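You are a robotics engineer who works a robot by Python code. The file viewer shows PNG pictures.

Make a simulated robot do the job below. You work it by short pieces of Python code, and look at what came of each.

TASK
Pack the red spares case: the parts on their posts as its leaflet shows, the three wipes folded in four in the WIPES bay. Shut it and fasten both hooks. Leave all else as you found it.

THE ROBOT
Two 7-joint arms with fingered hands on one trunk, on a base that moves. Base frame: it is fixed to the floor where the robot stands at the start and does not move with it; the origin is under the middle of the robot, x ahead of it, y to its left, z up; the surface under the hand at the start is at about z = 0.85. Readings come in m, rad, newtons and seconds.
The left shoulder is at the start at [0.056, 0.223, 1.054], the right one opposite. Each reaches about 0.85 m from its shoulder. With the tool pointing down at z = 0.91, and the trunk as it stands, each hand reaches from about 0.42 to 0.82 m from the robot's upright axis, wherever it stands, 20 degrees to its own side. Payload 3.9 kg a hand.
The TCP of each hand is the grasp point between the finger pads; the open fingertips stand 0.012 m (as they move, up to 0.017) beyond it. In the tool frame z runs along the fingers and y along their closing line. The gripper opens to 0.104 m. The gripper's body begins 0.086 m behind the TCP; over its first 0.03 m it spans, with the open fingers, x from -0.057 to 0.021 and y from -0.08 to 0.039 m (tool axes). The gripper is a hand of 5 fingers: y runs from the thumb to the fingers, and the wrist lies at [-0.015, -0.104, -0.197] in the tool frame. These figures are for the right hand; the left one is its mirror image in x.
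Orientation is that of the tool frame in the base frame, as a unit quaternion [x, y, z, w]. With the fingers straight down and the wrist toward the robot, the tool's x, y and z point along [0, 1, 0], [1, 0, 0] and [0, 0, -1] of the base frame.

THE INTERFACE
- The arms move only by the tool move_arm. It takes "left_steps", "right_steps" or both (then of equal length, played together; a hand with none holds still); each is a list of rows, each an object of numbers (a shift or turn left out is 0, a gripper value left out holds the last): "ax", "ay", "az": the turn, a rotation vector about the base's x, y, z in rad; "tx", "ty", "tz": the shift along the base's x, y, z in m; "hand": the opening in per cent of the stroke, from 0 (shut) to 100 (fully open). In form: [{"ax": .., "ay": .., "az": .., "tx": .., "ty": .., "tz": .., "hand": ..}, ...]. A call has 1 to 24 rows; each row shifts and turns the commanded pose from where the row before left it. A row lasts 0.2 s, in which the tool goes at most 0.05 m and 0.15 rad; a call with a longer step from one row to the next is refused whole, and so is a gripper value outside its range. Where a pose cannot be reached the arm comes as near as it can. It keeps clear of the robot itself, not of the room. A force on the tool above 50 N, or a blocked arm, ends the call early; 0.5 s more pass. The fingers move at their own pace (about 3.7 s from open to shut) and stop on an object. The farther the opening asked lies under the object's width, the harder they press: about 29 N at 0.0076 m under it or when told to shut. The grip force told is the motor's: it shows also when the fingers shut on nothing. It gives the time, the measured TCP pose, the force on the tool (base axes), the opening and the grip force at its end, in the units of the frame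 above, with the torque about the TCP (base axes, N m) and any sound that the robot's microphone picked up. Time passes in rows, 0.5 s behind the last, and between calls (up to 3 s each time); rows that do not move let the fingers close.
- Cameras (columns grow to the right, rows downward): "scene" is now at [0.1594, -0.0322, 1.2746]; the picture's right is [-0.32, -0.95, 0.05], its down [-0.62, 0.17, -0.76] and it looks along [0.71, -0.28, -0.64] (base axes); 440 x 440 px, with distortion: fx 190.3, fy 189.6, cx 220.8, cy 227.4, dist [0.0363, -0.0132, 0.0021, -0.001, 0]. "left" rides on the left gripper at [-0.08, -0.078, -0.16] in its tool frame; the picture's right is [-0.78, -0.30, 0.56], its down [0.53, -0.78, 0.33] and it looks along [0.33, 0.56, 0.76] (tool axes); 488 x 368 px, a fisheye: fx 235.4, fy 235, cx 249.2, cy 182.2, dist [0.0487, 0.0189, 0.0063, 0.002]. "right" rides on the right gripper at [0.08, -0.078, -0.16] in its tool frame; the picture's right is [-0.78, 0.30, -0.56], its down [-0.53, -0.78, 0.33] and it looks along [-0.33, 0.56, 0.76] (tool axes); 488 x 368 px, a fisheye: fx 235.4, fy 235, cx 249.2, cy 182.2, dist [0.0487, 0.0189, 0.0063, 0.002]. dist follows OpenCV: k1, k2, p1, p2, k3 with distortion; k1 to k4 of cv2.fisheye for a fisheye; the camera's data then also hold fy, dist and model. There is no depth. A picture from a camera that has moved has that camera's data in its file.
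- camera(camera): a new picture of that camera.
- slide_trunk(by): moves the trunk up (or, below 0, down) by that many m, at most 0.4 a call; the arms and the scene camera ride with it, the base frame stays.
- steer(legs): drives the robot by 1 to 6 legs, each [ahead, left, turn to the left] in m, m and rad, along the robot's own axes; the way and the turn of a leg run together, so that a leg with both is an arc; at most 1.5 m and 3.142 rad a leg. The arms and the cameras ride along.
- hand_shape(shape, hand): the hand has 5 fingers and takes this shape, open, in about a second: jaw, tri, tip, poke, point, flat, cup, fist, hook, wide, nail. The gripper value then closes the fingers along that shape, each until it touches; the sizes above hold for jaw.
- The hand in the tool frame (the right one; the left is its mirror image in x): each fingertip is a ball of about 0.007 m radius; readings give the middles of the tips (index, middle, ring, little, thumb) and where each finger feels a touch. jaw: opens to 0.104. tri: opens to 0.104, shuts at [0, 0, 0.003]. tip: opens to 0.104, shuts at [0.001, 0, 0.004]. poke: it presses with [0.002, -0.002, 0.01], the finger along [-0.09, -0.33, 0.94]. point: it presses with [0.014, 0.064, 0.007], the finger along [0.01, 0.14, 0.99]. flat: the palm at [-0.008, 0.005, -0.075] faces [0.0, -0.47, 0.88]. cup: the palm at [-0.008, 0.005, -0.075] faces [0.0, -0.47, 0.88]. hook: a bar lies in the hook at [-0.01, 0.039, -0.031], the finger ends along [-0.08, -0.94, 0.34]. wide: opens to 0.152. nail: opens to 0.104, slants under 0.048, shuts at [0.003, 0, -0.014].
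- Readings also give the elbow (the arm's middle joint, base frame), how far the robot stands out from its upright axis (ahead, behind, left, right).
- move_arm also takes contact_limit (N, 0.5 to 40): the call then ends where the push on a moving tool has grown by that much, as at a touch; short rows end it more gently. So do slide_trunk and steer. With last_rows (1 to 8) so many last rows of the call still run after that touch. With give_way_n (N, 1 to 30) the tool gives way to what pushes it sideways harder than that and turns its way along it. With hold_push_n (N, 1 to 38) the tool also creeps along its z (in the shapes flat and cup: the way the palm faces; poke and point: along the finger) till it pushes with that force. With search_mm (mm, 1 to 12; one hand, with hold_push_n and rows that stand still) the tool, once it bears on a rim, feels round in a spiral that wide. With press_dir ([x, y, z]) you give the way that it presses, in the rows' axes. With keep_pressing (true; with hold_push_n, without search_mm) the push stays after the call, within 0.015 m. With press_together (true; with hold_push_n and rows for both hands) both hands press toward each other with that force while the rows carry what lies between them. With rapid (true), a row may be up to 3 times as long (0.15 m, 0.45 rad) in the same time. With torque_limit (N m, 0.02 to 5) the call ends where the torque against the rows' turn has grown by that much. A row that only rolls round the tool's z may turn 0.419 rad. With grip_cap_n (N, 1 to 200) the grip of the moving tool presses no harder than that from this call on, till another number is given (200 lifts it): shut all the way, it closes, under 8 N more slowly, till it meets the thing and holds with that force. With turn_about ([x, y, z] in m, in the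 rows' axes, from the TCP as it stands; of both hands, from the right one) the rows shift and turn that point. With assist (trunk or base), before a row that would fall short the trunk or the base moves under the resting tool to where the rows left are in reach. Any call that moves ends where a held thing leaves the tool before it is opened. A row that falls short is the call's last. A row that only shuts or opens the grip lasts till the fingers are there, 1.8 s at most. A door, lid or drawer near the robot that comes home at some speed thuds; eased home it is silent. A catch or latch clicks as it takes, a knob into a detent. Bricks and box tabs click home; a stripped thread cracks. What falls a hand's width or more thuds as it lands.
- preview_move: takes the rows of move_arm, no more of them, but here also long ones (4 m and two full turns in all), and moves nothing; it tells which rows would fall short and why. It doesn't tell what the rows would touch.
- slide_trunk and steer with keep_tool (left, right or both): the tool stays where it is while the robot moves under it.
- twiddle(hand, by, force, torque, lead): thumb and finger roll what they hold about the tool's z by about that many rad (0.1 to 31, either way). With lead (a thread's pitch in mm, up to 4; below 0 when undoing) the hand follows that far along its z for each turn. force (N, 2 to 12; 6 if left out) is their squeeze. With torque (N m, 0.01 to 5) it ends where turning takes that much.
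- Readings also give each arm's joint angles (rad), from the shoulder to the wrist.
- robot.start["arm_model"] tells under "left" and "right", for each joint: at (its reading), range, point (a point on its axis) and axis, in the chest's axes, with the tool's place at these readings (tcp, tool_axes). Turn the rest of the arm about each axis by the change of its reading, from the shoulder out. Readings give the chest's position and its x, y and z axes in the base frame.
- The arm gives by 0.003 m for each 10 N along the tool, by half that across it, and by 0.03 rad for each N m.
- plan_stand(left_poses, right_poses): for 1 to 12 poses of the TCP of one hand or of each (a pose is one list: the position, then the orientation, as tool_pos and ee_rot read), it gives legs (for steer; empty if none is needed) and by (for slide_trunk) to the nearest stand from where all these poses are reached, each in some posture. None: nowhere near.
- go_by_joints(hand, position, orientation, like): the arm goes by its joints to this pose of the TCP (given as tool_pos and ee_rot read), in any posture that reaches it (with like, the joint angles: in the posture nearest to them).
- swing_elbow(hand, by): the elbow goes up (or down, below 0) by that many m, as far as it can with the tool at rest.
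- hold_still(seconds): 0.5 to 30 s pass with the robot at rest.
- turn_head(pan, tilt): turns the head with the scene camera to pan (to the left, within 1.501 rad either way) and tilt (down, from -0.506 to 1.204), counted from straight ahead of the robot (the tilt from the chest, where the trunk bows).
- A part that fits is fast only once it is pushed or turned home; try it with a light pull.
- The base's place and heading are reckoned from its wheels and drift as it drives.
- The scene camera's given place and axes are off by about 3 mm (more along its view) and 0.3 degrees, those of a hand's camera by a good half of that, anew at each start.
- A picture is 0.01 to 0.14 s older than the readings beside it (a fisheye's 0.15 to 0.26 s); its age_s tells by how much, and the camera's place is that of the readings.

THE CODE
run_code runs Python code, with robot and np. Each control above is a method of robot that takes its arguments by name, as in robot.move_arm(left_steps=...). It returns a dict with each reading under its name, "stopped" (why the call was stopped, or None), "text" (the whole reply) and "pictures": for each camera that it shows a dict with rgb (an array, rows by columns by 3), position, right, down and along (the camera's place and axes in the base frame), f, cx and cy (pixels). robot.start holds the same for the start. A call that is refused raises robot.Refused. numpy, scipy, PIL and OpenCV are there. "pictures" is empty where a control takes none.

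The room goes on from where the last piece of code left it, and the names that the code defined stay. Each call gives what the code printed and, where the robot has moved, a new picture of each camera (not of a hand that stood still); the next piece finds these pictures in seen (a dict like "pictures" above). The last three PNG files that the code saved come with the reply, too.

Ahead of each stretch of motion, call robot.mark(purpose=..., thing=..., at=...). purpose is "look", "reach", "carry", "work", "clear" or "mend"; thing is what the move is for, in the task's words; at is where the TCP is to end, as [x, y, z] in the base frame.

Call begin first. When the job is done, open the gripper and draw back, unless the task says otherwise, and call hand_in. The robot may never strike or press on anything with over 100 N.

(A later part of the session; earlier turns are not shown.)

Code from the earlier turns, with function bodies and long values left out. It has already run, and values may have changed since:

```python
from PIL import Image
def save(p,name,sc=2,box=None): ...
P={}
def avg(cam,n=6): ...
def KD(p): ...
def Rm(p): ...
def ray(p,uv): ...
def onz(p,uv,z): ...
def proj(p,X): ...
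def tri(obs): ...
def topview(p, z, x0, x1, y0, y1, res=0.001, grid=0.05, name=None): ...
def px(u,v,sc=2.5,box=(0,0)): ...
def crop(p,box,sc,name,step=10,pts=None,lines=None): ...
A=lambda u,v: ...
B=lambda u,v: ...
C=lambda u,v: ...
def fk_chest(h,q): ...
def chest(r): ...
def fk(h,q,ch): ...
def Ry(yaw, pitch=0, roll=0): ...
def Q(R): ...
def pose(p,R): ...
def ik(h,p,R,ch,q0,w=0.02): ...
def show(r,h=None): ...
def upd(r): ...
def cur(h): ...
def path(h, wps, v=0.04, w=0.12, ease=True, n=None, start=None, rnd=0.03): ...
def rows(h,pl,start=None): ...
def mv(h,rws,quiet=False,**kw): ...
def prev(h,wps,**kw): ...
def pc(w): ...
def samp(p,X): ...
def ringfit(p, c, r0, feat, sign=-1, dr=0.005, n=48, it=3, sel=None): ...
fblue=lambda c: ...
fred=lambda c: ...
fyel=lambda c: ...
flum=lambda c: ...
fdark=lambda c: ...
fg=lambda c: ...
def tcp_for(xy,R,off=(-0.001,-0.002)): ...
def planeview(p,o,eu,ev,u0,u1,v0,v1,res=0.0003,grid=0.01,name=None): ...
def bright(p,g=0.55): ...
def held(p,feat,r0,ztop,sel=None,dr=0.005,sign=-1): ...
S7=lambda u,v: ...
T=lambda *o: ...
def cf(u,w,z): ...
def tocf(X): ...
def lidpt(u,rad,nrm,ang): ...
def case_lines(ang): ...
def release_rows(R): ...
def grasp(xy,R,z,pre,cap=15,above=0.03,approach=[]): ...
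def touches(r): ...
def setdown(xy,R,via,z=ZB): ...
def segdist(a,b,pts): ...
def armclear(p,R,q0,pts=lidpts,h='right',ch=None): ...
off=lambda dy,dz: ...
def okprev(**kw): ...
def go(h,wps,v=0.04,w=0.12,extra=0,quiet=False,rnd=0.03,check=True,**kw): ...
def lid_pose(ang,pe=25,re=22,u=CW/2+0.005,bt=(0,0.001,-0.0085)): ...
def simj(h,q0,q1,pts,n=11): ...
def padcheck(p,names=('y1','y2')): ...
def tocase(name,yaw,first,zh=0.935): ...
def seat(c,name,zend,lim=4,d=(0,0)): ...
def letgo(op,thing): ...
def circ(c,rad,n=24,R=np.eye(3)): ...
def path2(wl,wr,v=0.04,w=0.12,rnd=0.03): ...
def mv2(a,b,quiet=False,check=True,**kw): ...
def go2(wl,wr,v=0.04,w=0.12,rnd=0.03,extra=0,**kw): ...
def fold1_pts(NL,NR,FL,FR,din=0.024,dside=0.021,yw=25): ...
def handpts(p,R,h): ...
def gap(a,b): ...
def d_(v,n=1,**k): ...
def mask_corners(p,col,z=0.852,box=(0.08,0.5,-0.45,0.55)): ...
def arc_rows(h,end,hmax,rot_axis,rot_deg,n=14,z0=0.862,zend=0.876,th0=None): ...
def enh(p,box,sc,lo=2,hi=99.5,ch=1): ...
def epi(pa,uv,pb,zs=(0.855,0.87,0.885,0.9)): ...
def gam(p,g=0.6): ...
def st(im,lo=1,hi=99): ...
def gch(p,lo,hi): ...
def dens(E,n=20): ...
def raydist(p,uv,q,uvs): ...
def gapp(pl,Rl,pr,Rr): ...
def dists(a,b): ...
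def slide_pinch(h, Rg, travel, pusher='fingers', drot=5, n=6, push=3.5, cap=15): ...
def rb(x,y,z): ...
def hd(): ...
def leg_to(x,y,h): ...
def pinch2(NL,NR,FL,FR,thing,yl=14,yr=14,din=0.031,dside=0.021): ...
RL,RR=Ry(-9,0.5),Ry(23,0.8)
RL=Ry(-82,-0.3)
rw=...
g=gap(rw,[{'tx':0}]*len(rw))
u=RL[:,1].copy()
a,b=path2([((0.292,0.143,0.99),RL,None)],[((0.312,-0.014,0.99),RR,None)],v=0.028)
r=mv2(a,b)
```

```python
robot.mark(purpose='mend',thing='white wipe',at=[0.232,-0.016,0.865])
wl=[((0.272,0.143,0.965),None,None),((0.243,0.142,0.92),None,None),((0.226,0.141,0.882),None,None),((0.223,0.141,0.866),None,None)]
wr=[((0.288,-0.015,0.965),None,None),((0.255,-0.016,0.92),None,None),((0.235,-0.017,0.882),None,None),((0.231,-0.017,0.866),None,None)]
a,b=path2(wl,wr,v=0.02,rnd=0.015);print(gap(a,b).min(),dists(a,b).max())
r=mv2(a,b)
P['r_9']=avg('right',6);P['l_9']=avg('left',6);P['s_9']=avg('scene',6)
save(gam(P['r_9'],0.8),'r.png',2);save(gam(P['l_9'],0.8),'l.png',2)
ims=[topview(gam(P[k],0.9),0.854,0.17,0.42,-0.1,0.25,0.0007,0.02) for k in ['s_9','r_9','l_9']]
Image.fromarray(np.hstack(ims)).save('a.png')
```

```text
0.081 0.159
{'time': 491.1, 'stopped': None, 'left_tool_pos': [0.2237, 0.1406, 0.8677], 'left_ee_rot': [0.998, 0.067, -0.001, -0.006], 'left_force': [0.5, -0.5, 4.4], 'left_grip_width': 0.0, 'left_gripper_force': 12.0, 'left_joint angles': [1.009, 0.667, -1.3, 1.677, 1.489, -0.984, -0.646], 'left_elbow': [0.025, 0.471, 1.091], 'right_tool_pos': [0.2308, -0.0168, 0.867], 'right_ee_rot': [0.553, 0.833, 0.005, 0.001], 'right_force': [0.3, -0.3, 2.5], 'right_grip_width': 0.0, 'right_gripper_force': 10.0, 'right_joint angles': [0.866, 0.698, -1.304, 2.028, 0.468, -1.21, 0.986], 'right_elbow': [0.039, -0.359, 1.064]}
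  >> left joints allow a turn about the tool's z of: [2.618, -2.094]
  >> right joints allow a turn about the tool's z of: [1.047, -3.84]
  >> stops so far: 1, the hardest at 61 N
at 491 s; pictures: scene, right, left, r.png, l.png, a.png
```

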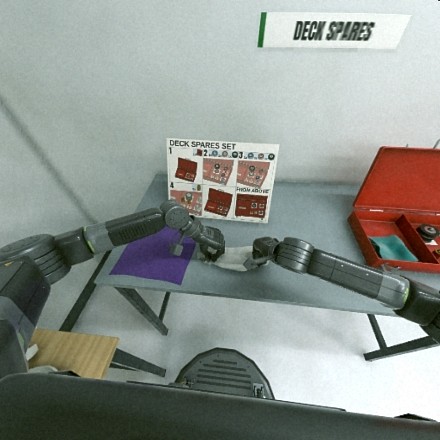

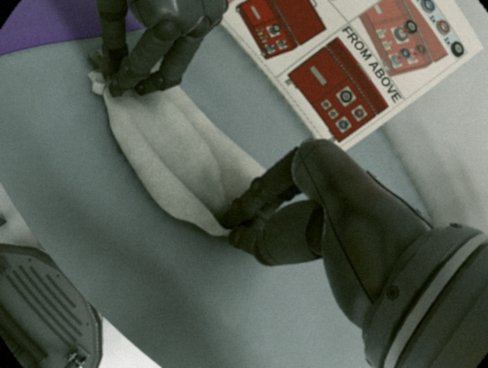

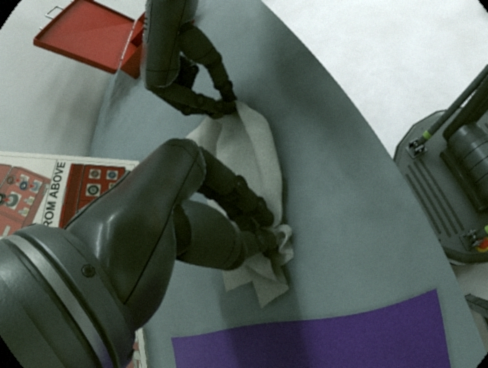

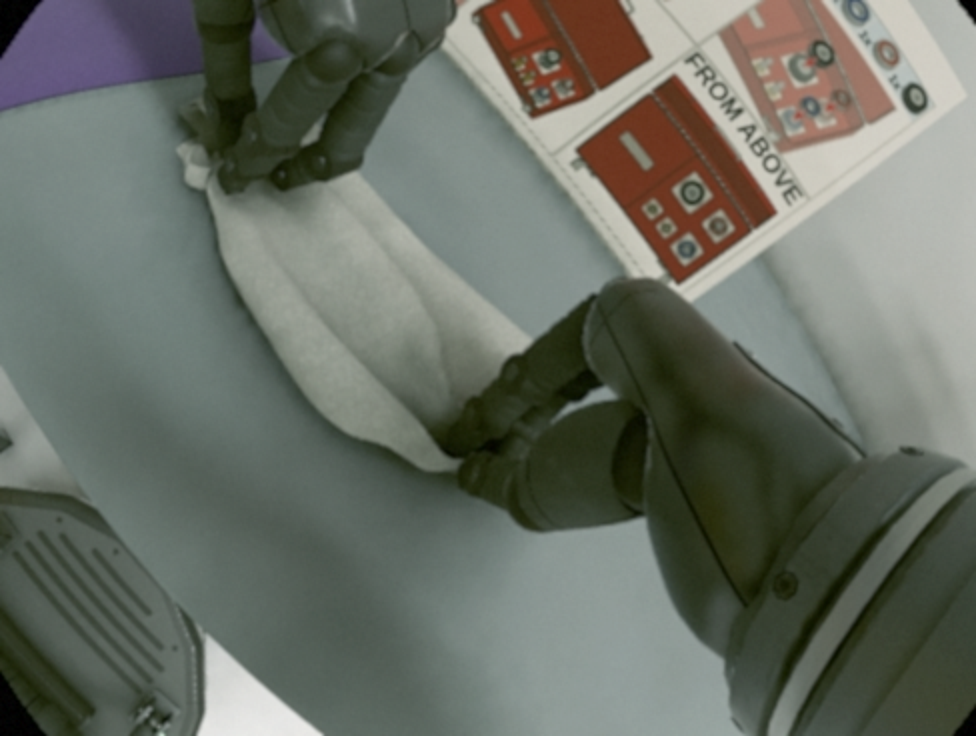

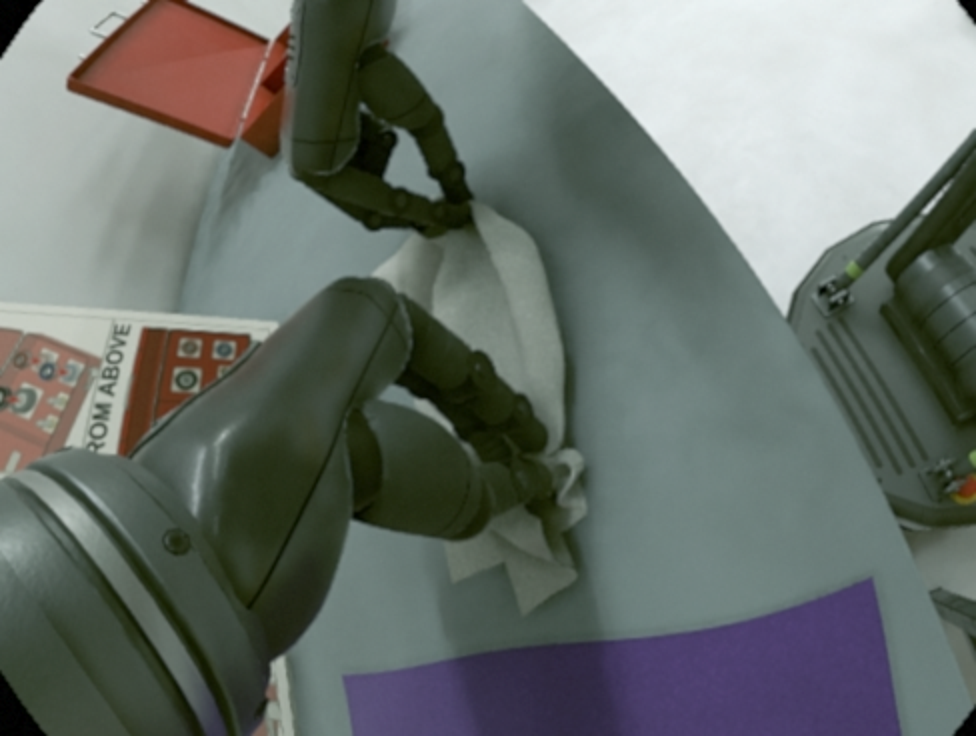

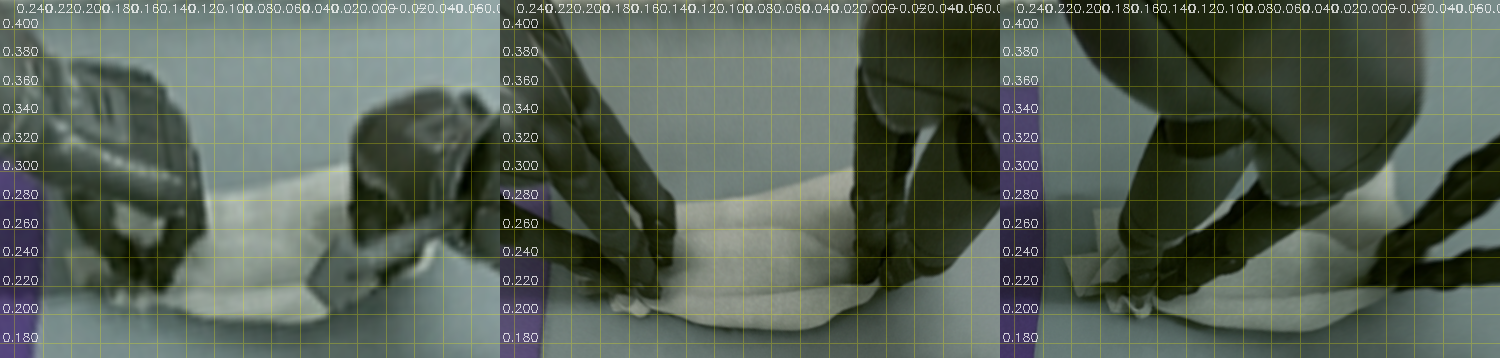

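```python
robot.mark(purpose='mend',thing='white wipe',at=[0.37,-0.012,1.005])
wl=[((0.25,0.142,0.94),None,None),((0.30,0.144,0.995),None,None),((0.36,0.146,1.008),None,None)]
wr=[((0.258,-0.016,0.94),None,None),((0.308,-0.014,0.995),None,None),((0.368,-0.012,1.008),None,None)]
a,b=path2(wl,wr,v=0.03,rnd=0.02);print(gap(a,b).min(),dists(a,b).max())
r=mv2(a,b)
P['r_10']=avg('right',8);P['l_10']=avg('left',10);P['s_10']=avg('scene',8)
crop(gch(P['l_10'],45,130),(200,80,340,320),4.2,'l.png',step=20)
crop(gch(P['r_10'],70,170),(50,60,280,300),4.2,'r.png',step=20)
crop(gch(P['s_10'],70,190),(180,175,290,255),9,'s.png',step=20)
```

```text
0.08 0.158
{'time': 493.4, 'stopped': None, 'left_tool_pos': [0.3593, 0.1461, 1.0067], 'left_ee_rot': [0.998, 0.067, -0.002, -0.006], 'left_force': [-0.1, 0.1, -0.4], 'left_grip_width': 0.0, 'left_gripper_force': 11.7, 'left_joint angles': [1.347, 0.415, -1.197, 1.127, 1.731, -1.3, -0.869], 'left_elbow': [0.1, 0.402, 1.167], 'right_tool_pos': [0.3678, -0.0124, 1.0083], 'right_ee_rot': [0.552, 0.834, 0.006, 0.003], 'right_force': [0.0, -0.6, 0.2], 'right_grip_width': 0.0, 'right_gripper_force': 9.7, 'right_joint angles': [1.218, 0.545, -1.138, 1.646, 0.88, -1.288, 0.653], 'right_elbow': [0.109, -0.314, 1.136]}
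  >> left joints allow a turn about the tool's z of: [0.698, -3.491]
  >> right joints allow a turn about the tool's z of: [2.443, -1.92]
  >> stops so far: 1, the hardest at 61 N
at 495 s; pictures: scene, right, left, l.png, r.png, s.png
```

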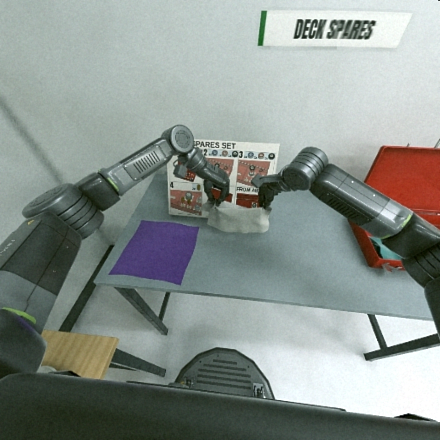

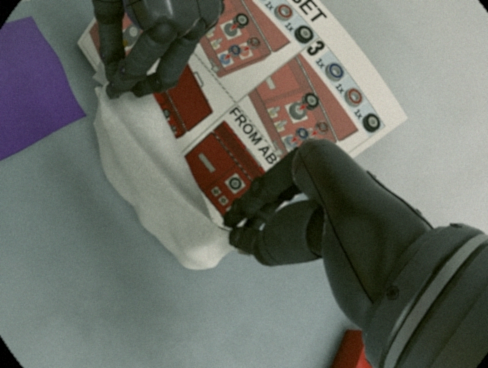

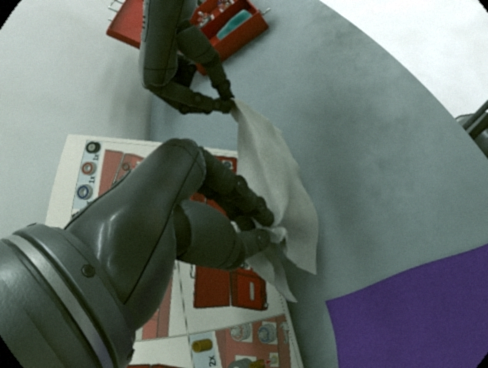

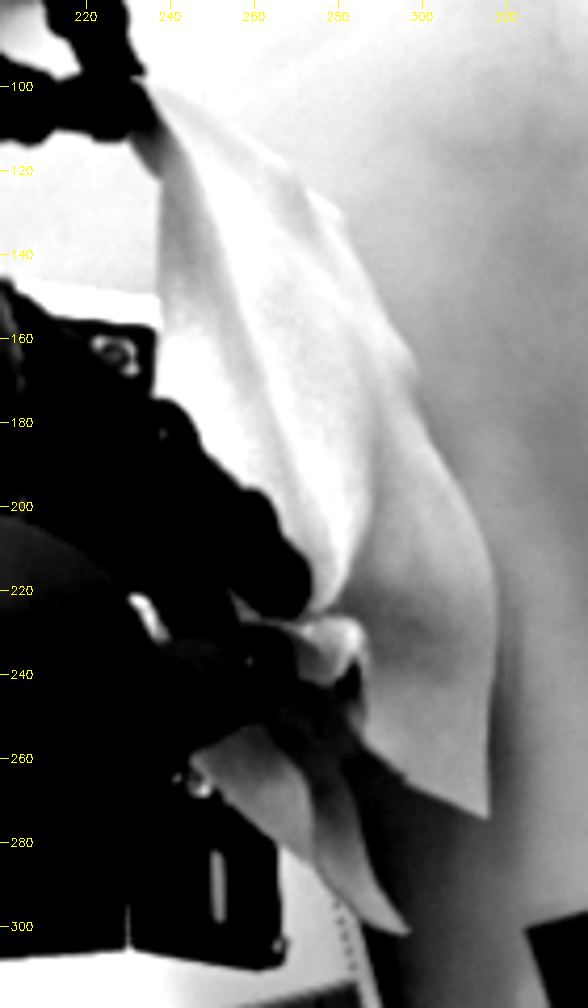

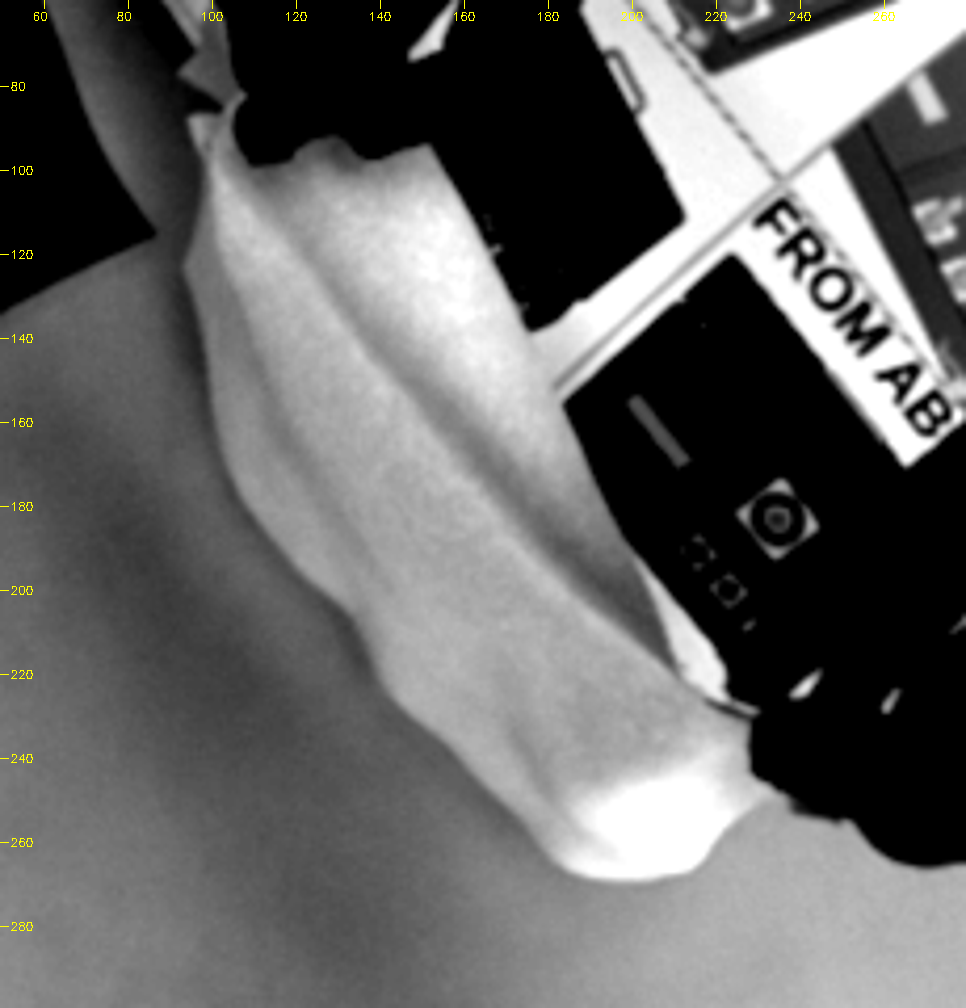

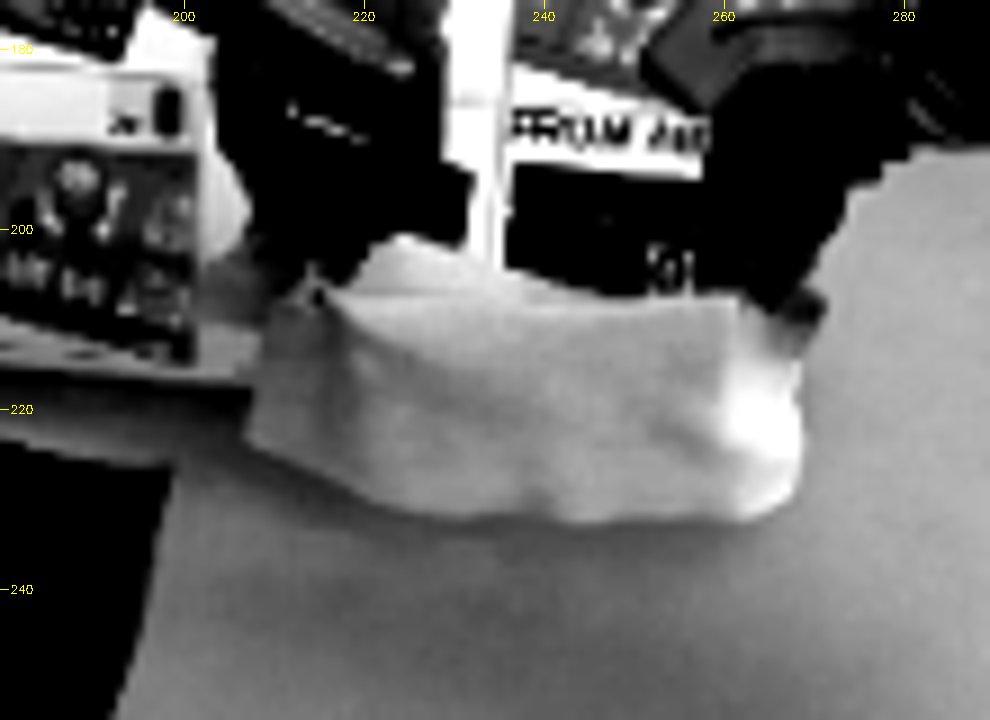

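```python
robot.mark(purpose='mend',thing='white wipe',at=[0.218,-0.02,0.868])
prof=[(0.345,0.98),(0.30,0.945),(0.255,0.905),(0.222,0.876),(0.208,0.869)]
wl=[((x,0.146-0.05*(0.36-x),z),None,None) for x,z in prof]
wr=[((x+0.008,-0.0125-0.05*(0.36-x),z),None,None) for x,z in prof]
a,b=path2(wl,wr,v=0.02,rnd=0.015);print(gap(a,b).min(),dists(a,b).max())
r=mv2(a,b)
P['r_11']=avg('right',6);P['l_11']=avg('left',6);P['s_11']=avg('scene',6)
save(gam(P['r_11'],0.8),'r.png',2);save(gam(P['l_11'],0.8),'l.png',2)
ims=[topview(gam(P[k],0.9),0.854,0.15,0.40,-0.1,0.25,0.0007,0.02) for k in ['s_11','r_11','l_11']]
Image.fromarray(np.hstack(ims)).save('a.png')
```

```text
0.081 0.159
{'time': 497.5, 'stopped': None, 'left_tool_pos': [0.2084, 0.1386, 0.8695], 'left_ee_rot': [0.998, 0.067, -0.001, -0.006], 'left_force': [0.4, 0.3, 2.4], 'left_grip_width': 0.0, 'left_gripper_force': 12.1, 'left_joint angles': [1.009, 0.695, -1.318, 1.745, 1.463, -0.97, -0.593], 'left_elbow': [0.02, 0.478, 1.093], 'right_tool_pos': [0.2165, -0.0199, 0.8683], 'right_ee_rot': [0.553, 0.833, 0.006, 0.003], 'right_force': [0.2, -0.7, 0.5], 'right_grip_width': 0.0, 'right_gripper_force': 10.1, 'right_joint angles': [0.848, 0.721, -1.306, 2.086, 0.44, -1.232, 1.011], 'right_elbow': [0.033, -0.365, 1.062]}
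  >> left joints allow a turn about the tool's z of: [2.793, -2.094]
  >> right joints allow a turn about the tool's z of: [1.047, -3.84]
  >> stops so far: 1, the hardest at 61 N
at 498 s; pictures: scene, right, left, r.png, l.png, a.png
```

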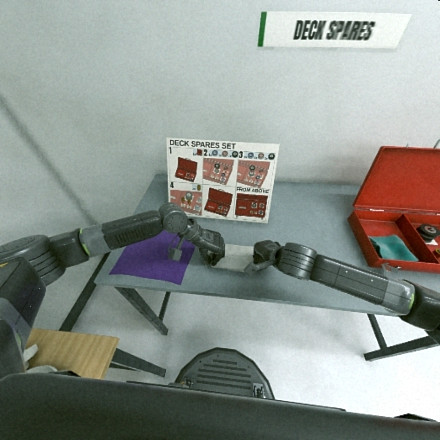

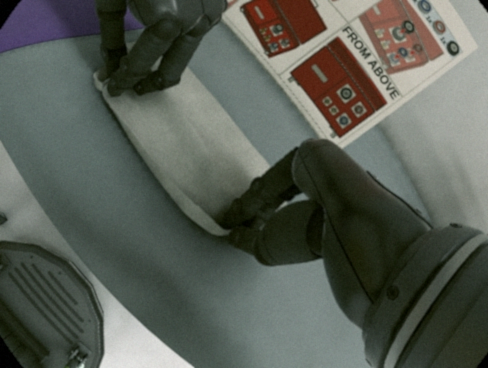

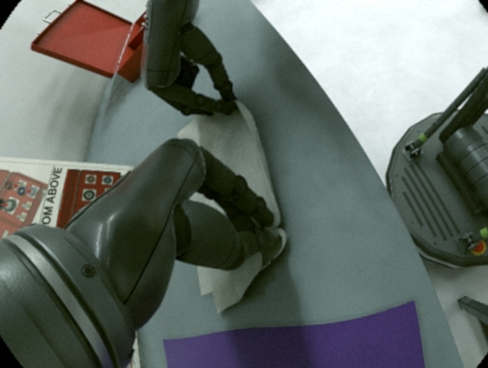

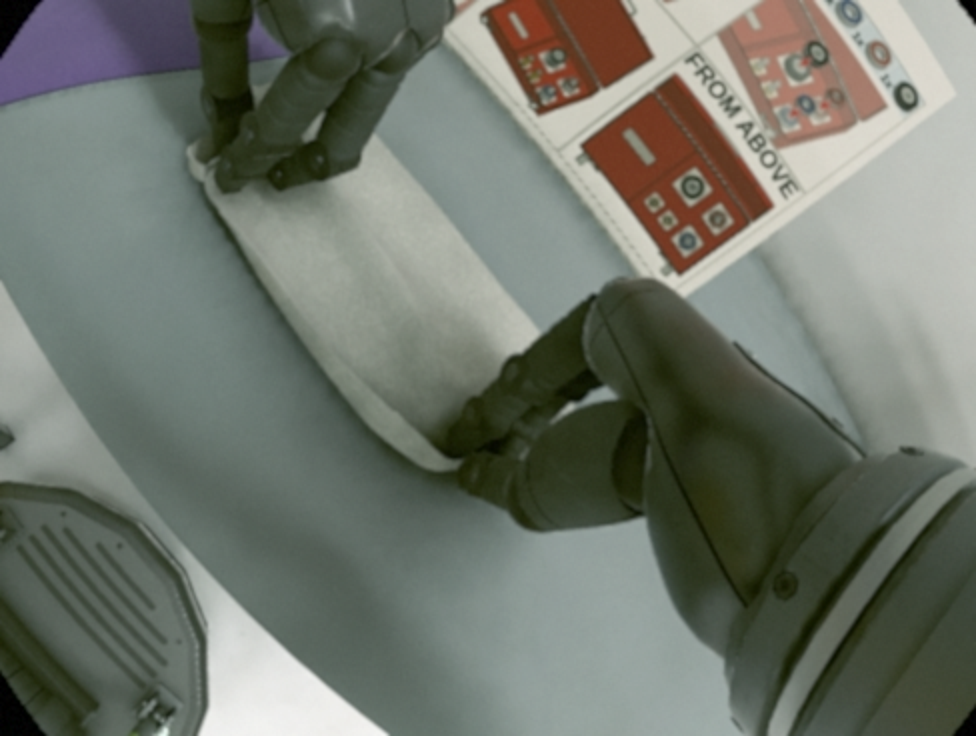

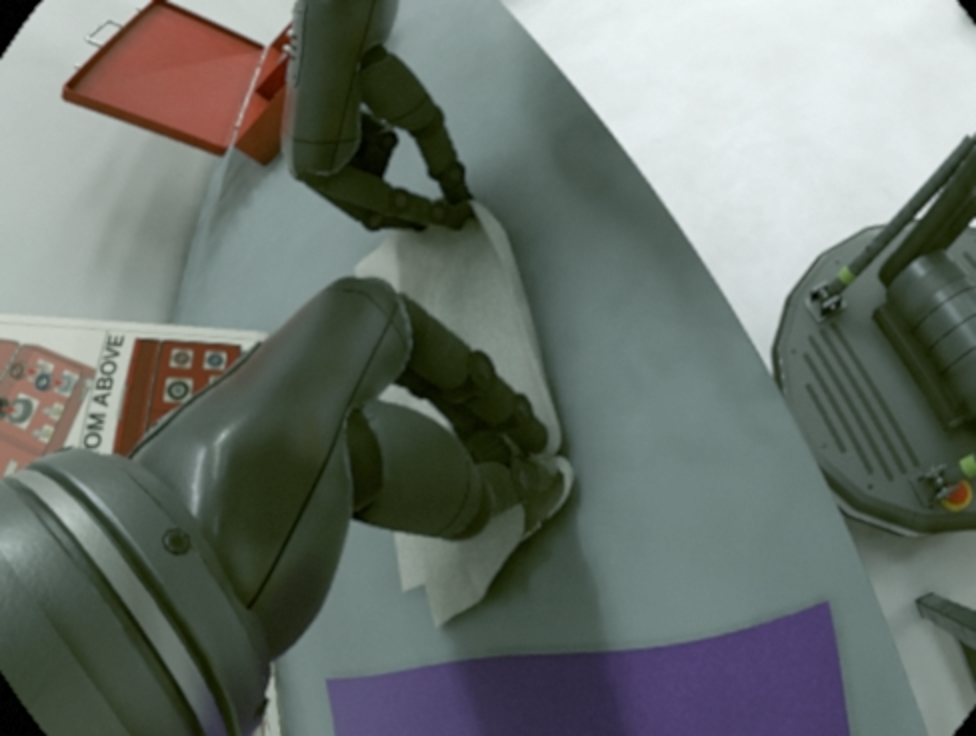

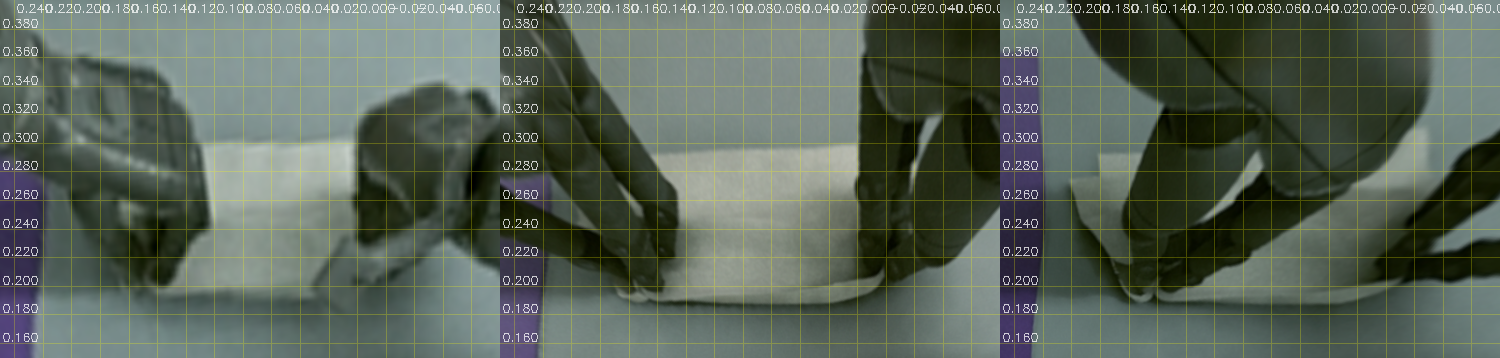

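```python
robot.mark(purpose='clear',thing='white wipe',at=[0.2,-0.03,0.93])
uL=cur('left')[1][:,1].copy();uR=cur('right')[1][:,1].copy()
a=d_(-uL*0.015+[0,0,-0.0045],6,hand=pc(0.036))+[{'tx':0}];b=d_(-uR*0.012+[0,0,-0.0035],6,hand=pc(0.032))+[{'tx':0}]
r=mv2(a,b,quiet=True);print(r['left_force'],r['right_force'])
pl0,_=cur('left');pr0,_=cur('right')
wl=[(pl0+[0,0.003,0.04],None,None),((0.22,0.25,0.965),Ry(-62,4),None),((0.17,0.33,0.985),Ry(-42,5),None)]
wr=[(pr0+[0,0,0.04],Ry(25,0),None),((0.23,0.03,0.94),Ry(55,0),None),((0.245,0.13,0.93),Ry(88,-2),None)]
a,b=path2(wl,wr,v=0.035,w=0.13,rnd=0.015);g=gap(a,b);print(g);assert g.min()>0.01
r=mv2(a,b)
P['r_12']=avg('right',8);P['l_12']=avg('left',8);P['s_12']=avg('scene',6)
save(gam(P['r_12'],0.9),'r.png',2);crop(gch(P['l_12'],60,160),(270,10,410,170),6,'l.png',step=20)
ims=[topview(gam(P[k],0.9),0.854,0.15,0.40,-0.1,0.25,0.0007,0.02) for k in ['s_12','r_12','l_12']]
Image.fromarray(np.hstack(ims)).save('a.png')
```

```text
[-0.1, 0.1, -0.1] [0.2, -0.8, 0.4]
[0.099 0.098 0.097 0.103 0.108 0.115 0.117 0.118 0.121 0.125 0.129 0.131]
{'time': 502.3, 'stopped': None, 'left_tool_pos': [0.17, 0.3309, 0.9851], 'left_ee_rot': [0.912, 0.408, 0.015, 0.041], 'left_force': [0.0, 0.3, -0.3], 'left_grip_width': 0.0367, 'left_gripper_force': 0.0, 'left_joint angles': [0.958, 1.438, -1.114, 2.185, 1.463, -0.754, -0.066], 'left_elbow': [-0.156, 0.597, 1.203], 'right_tool_pos': [0.2448, 0.1304, 0.9301], 'right_ee_rot': [0.016, 1.0, -0.018, 0.0], 'right_force': [-0.1, -0.9, 0.2], 'right_grip_width': 0.0328, 'right_gripper_force': 0.1, 'right_joint angles': [1.19, 0.318, -1.339, 1.517, 1.421, -1.079, -0.396], 'right_elbow': [0.127, -0.243, 1.116]}
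  >> left joints allow a turn about the tool's z of: [3.316, -2.443]
  >> right joints allow a turn about the tool's z of: [3.491, -1.745]
  >> stops so far: 1, the hardest at 61 N
at 502 s; pictures: scene, right, left, r.png, l.png, a.png
```

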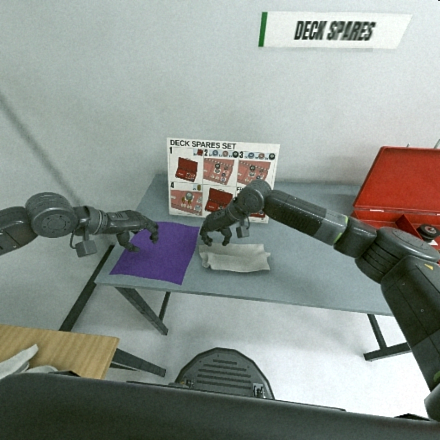

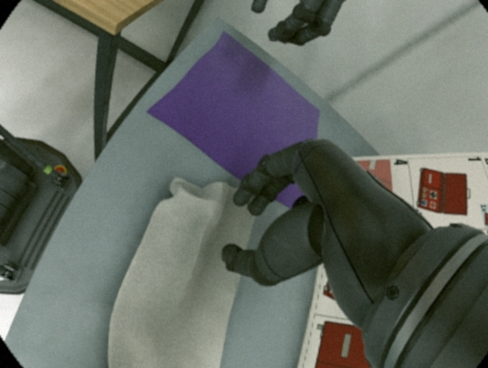

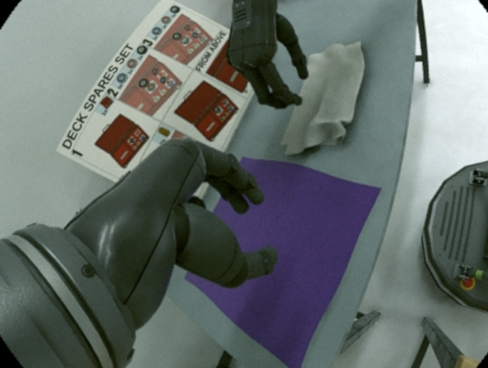

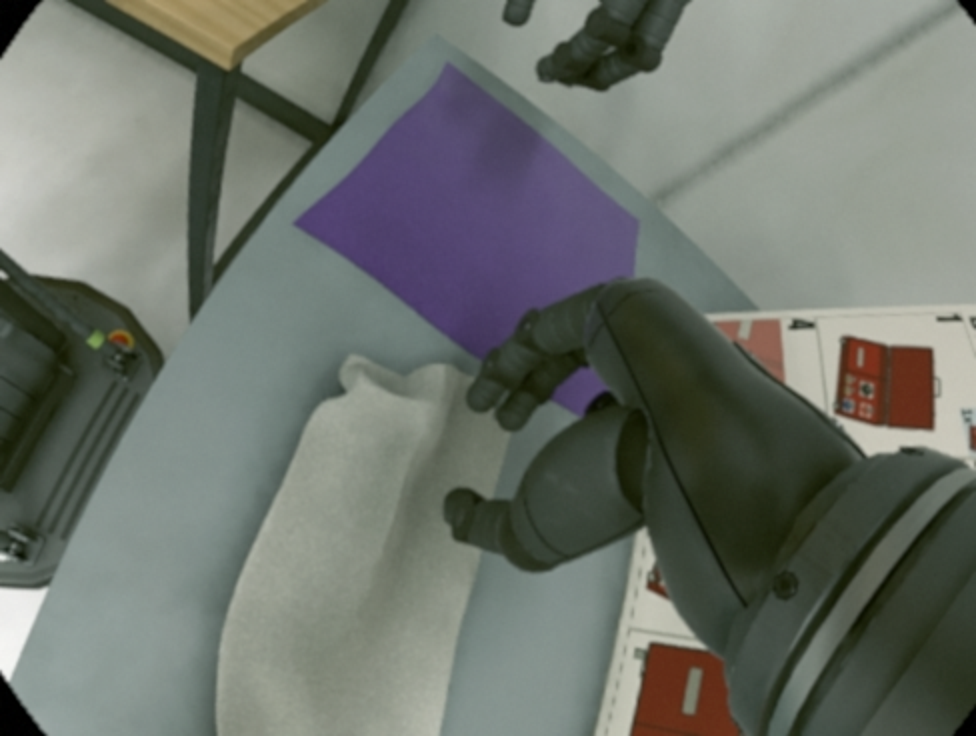

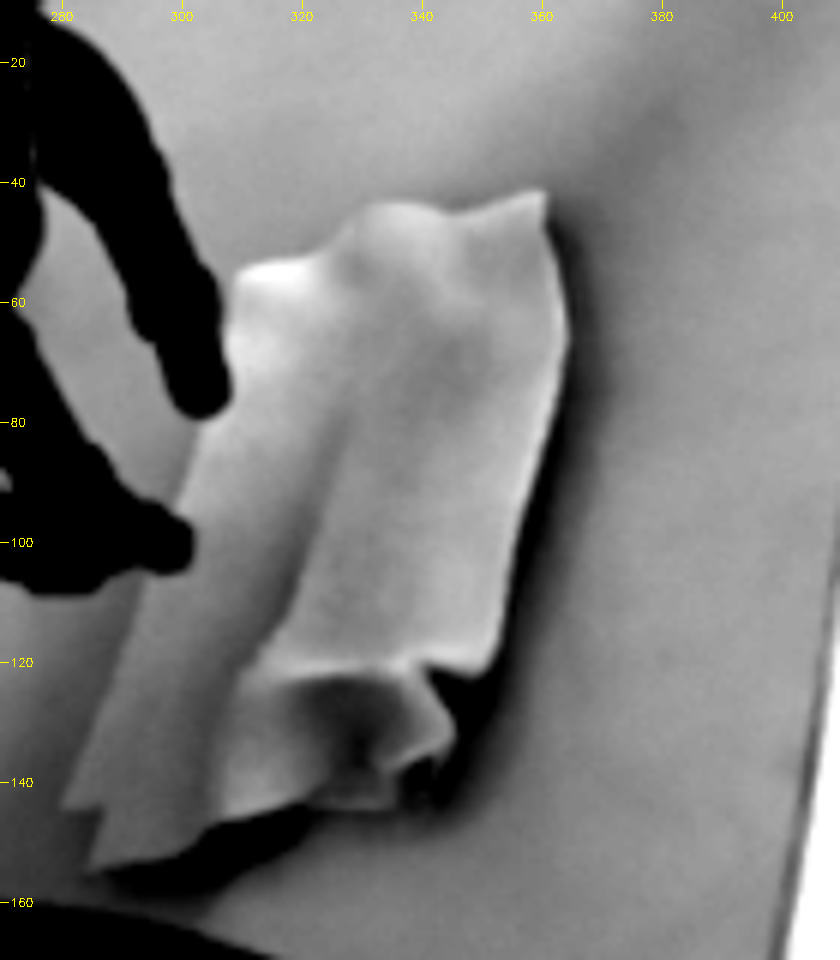

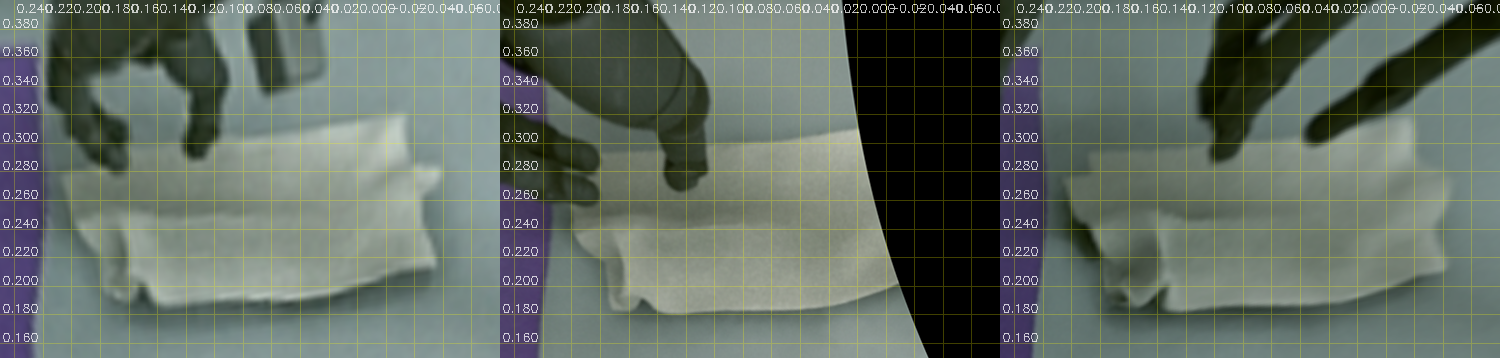

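```python
P['s_12']=avg('scene',16);P['l_12']=avg('left',16);P['r_12']=avg('right',12)
crop(gch(P['s_12'],100,215),(190,230,280,285),12,'s.png',step=10)
crop(gch(P['l_12'],60,150),(275,30,375,165),8,'l.png',step=10)
crop(gch(P['r_12'],80,160),(100,165,270,368),5,'r.png',step=10)
```

```text
at 502 s; pictures: s.png, l.png, r.png
```

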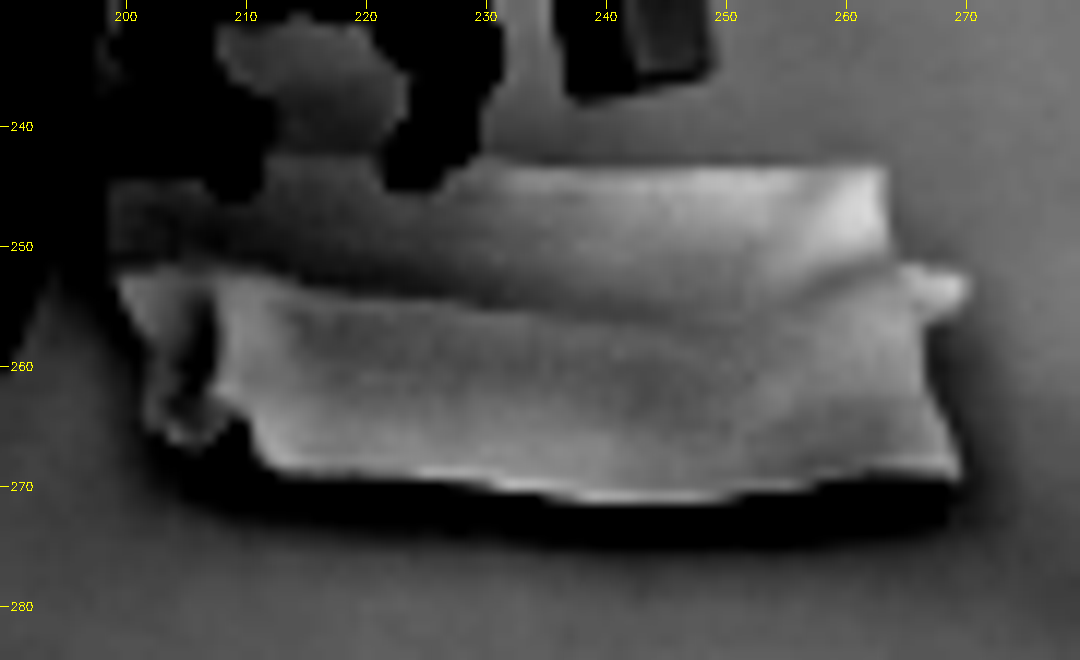

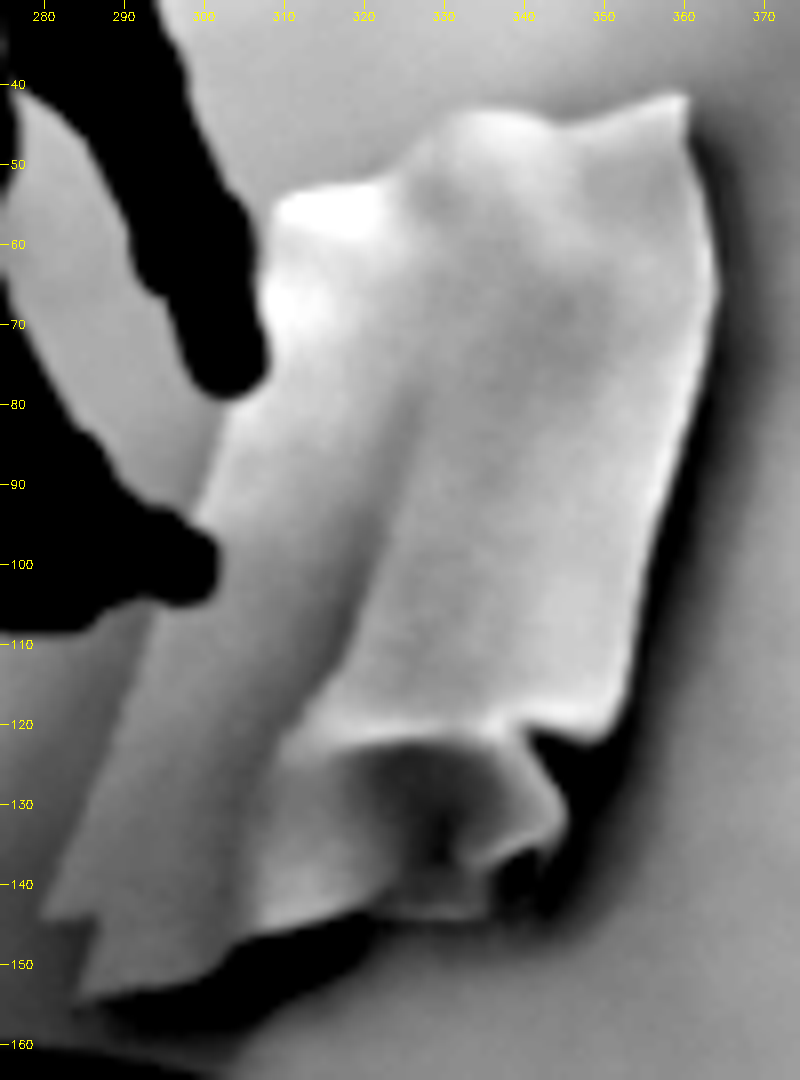

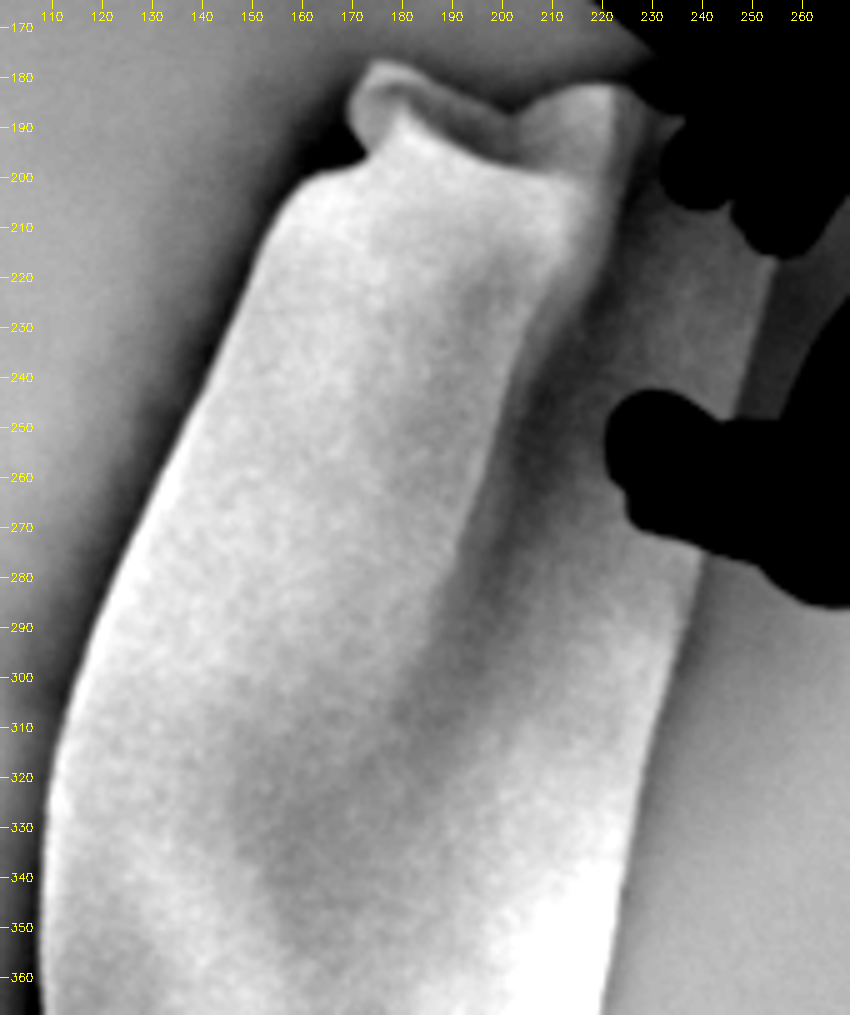

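```python
S,L_,R_=P['s_12'],P['l_12'],P['r_12']
for nm,o in [('far right',[(S,(263,243.5)),(L_,(309,54))]),('bump right',[(S,(270,253.5)),(L_,(335,43))]),('crease right',[(S,(269.5,269)),(L_,(360,41.5))]),
 ('T left corner',[(S,(198.5,244.5)),(L_,(284.5,154.5))]),('ridge left end',[(S,(199.5,252.5)),(L_,(306,146)),(R_,(222,181.5))]),
 ('crease kink',[(S,(212,268.5)),(L_,(350,121)),(R_,(161,200))]),('pleat top',[(S,(208,262)),(L_,(339,120.5)),(R_,(180,186))]),('crease left',[(L_,(333,138)),(R_,(175,177))]),('pleat far',[(S,(208,253)),(L_,(313,122)),(R_,(214,201))])]:
    X,e=tri(o);print(nm,X.round(3),e)
print(onz(L_,(279.5,144),0.852).round(3))
```

```text
far right [ 0.315 -0.032  0.86 ] [array([0. , 0.1]), array([-0.2, -0. ])]
bump right [ 0.265 -0.056  0.864] [array([-0. ,  1.5]), array([-2.6, -0.8])]
crease right [ 0.21  -0.053  0.86 ] [array([-0. ,  0.5]), array([-0.9, -0.3])]
T left corner [0.276 0.206 0.856] [array([0. , 0.5]), array([-1.2, -0.3])]
ridge left end [0.234 0.192 0.867] [array([0.1, 0.7]), array([-0.2, -0.3]), array([ 1.9, -0.1])]
crease kink [0.182 0.138 0.862] [array([-0. ,  0.4]), array([-0.8, -0.4]), array([ 0.3, -0.1])]
pleat top [0.19  0.153 0.883] [array([-0.2,  1. ]), array([-2. , -0.9]), array([0.4, 0. ])]
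crease left [0.189 0.17  0.864] [array([ 4.9, -0.5]), array([6.6, 0.4])]
pleat far [0.228 0.159 0.882] [array([0.3, 0.4]), array([-0.4, -0. ]), array([ 0.9, -0.7])]
[0.295 0.187 0.852]
at 502 s; pictures: none, as the robot has not moved
```

```python
robot.mark(purpose='mend',thing='white wipe',at=[0.203,0.15,0.864])
Rg=Ry(92,0);u=Rg[:,1].copy();u[2]=0
r=go('right',[((0.204,0.147,0.90),Rg,pc(0.029)),((0.203,0.148,0.8665),Rg,None)],v=0.022,rnd=0.012,quiet=True)
r=mv('right',[{'tx':0}]*4+d_(u*0.011,4,hand=pc(0.054))+[{'tx':0}],hold_push_n=4,quiet=True);print(r['right_tool_pos'],r['right_force'],r['right_grip_width'])
p0,_=cur('right')
r=go('right',[(p0+[0.003,-0.002,0.03],Rg,None),((0.262,0.14,0.897),Rg,pc(0.058))],v=0.022,rnd=0.012)
P['r_13']=avg('right',8);P['l_13']=avg('left',10);P['s_13']=avg('scene',8)
crop(gch(P['l_13'],60,150),(275,30,385,175),7,'l.png',step=10)
crop(gch(P['r_13'],70,160),(70,130,290,368),4.2,'r.png',step=20)
ims=[topview(gam(P[k],0.9),0.854,0.15,0.40,-0.1,0.25,0.0007,0.02) for k in ['s_13','r_13','l_13']]
Image.fromarray(np.hstack(ims)).save('a.png')
```

```text
[0.2031, 0.1577, 0.862] [0.1, -0.6, 2.2] 0.0425
{'time': 508.8, 'stopped': None, 'right_tool_pos': [0.2621, 0.1397, 0.8966], 'right_ee_rot': [-0.018, 1.0, -0.001, 0.001], 'right_force': [-0.2, -0.6, 0.3], 'right_grip_width': 0.0565, 'right_gripper_force': 0.1, 'right_joint angles': [1.133, 0.262, -1.325, 1.354, 1.48, -1.04, -0.618], 'right_elbow': [0.122, -0.225, 1.098]}
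  >> right joints allow a turn about the tool's z of: [3.142, -1.222]
  >> stops so far: 1, the hardest at 61 N
at 509 s; pictures: scene, right, l.png, r.png, a.png
```

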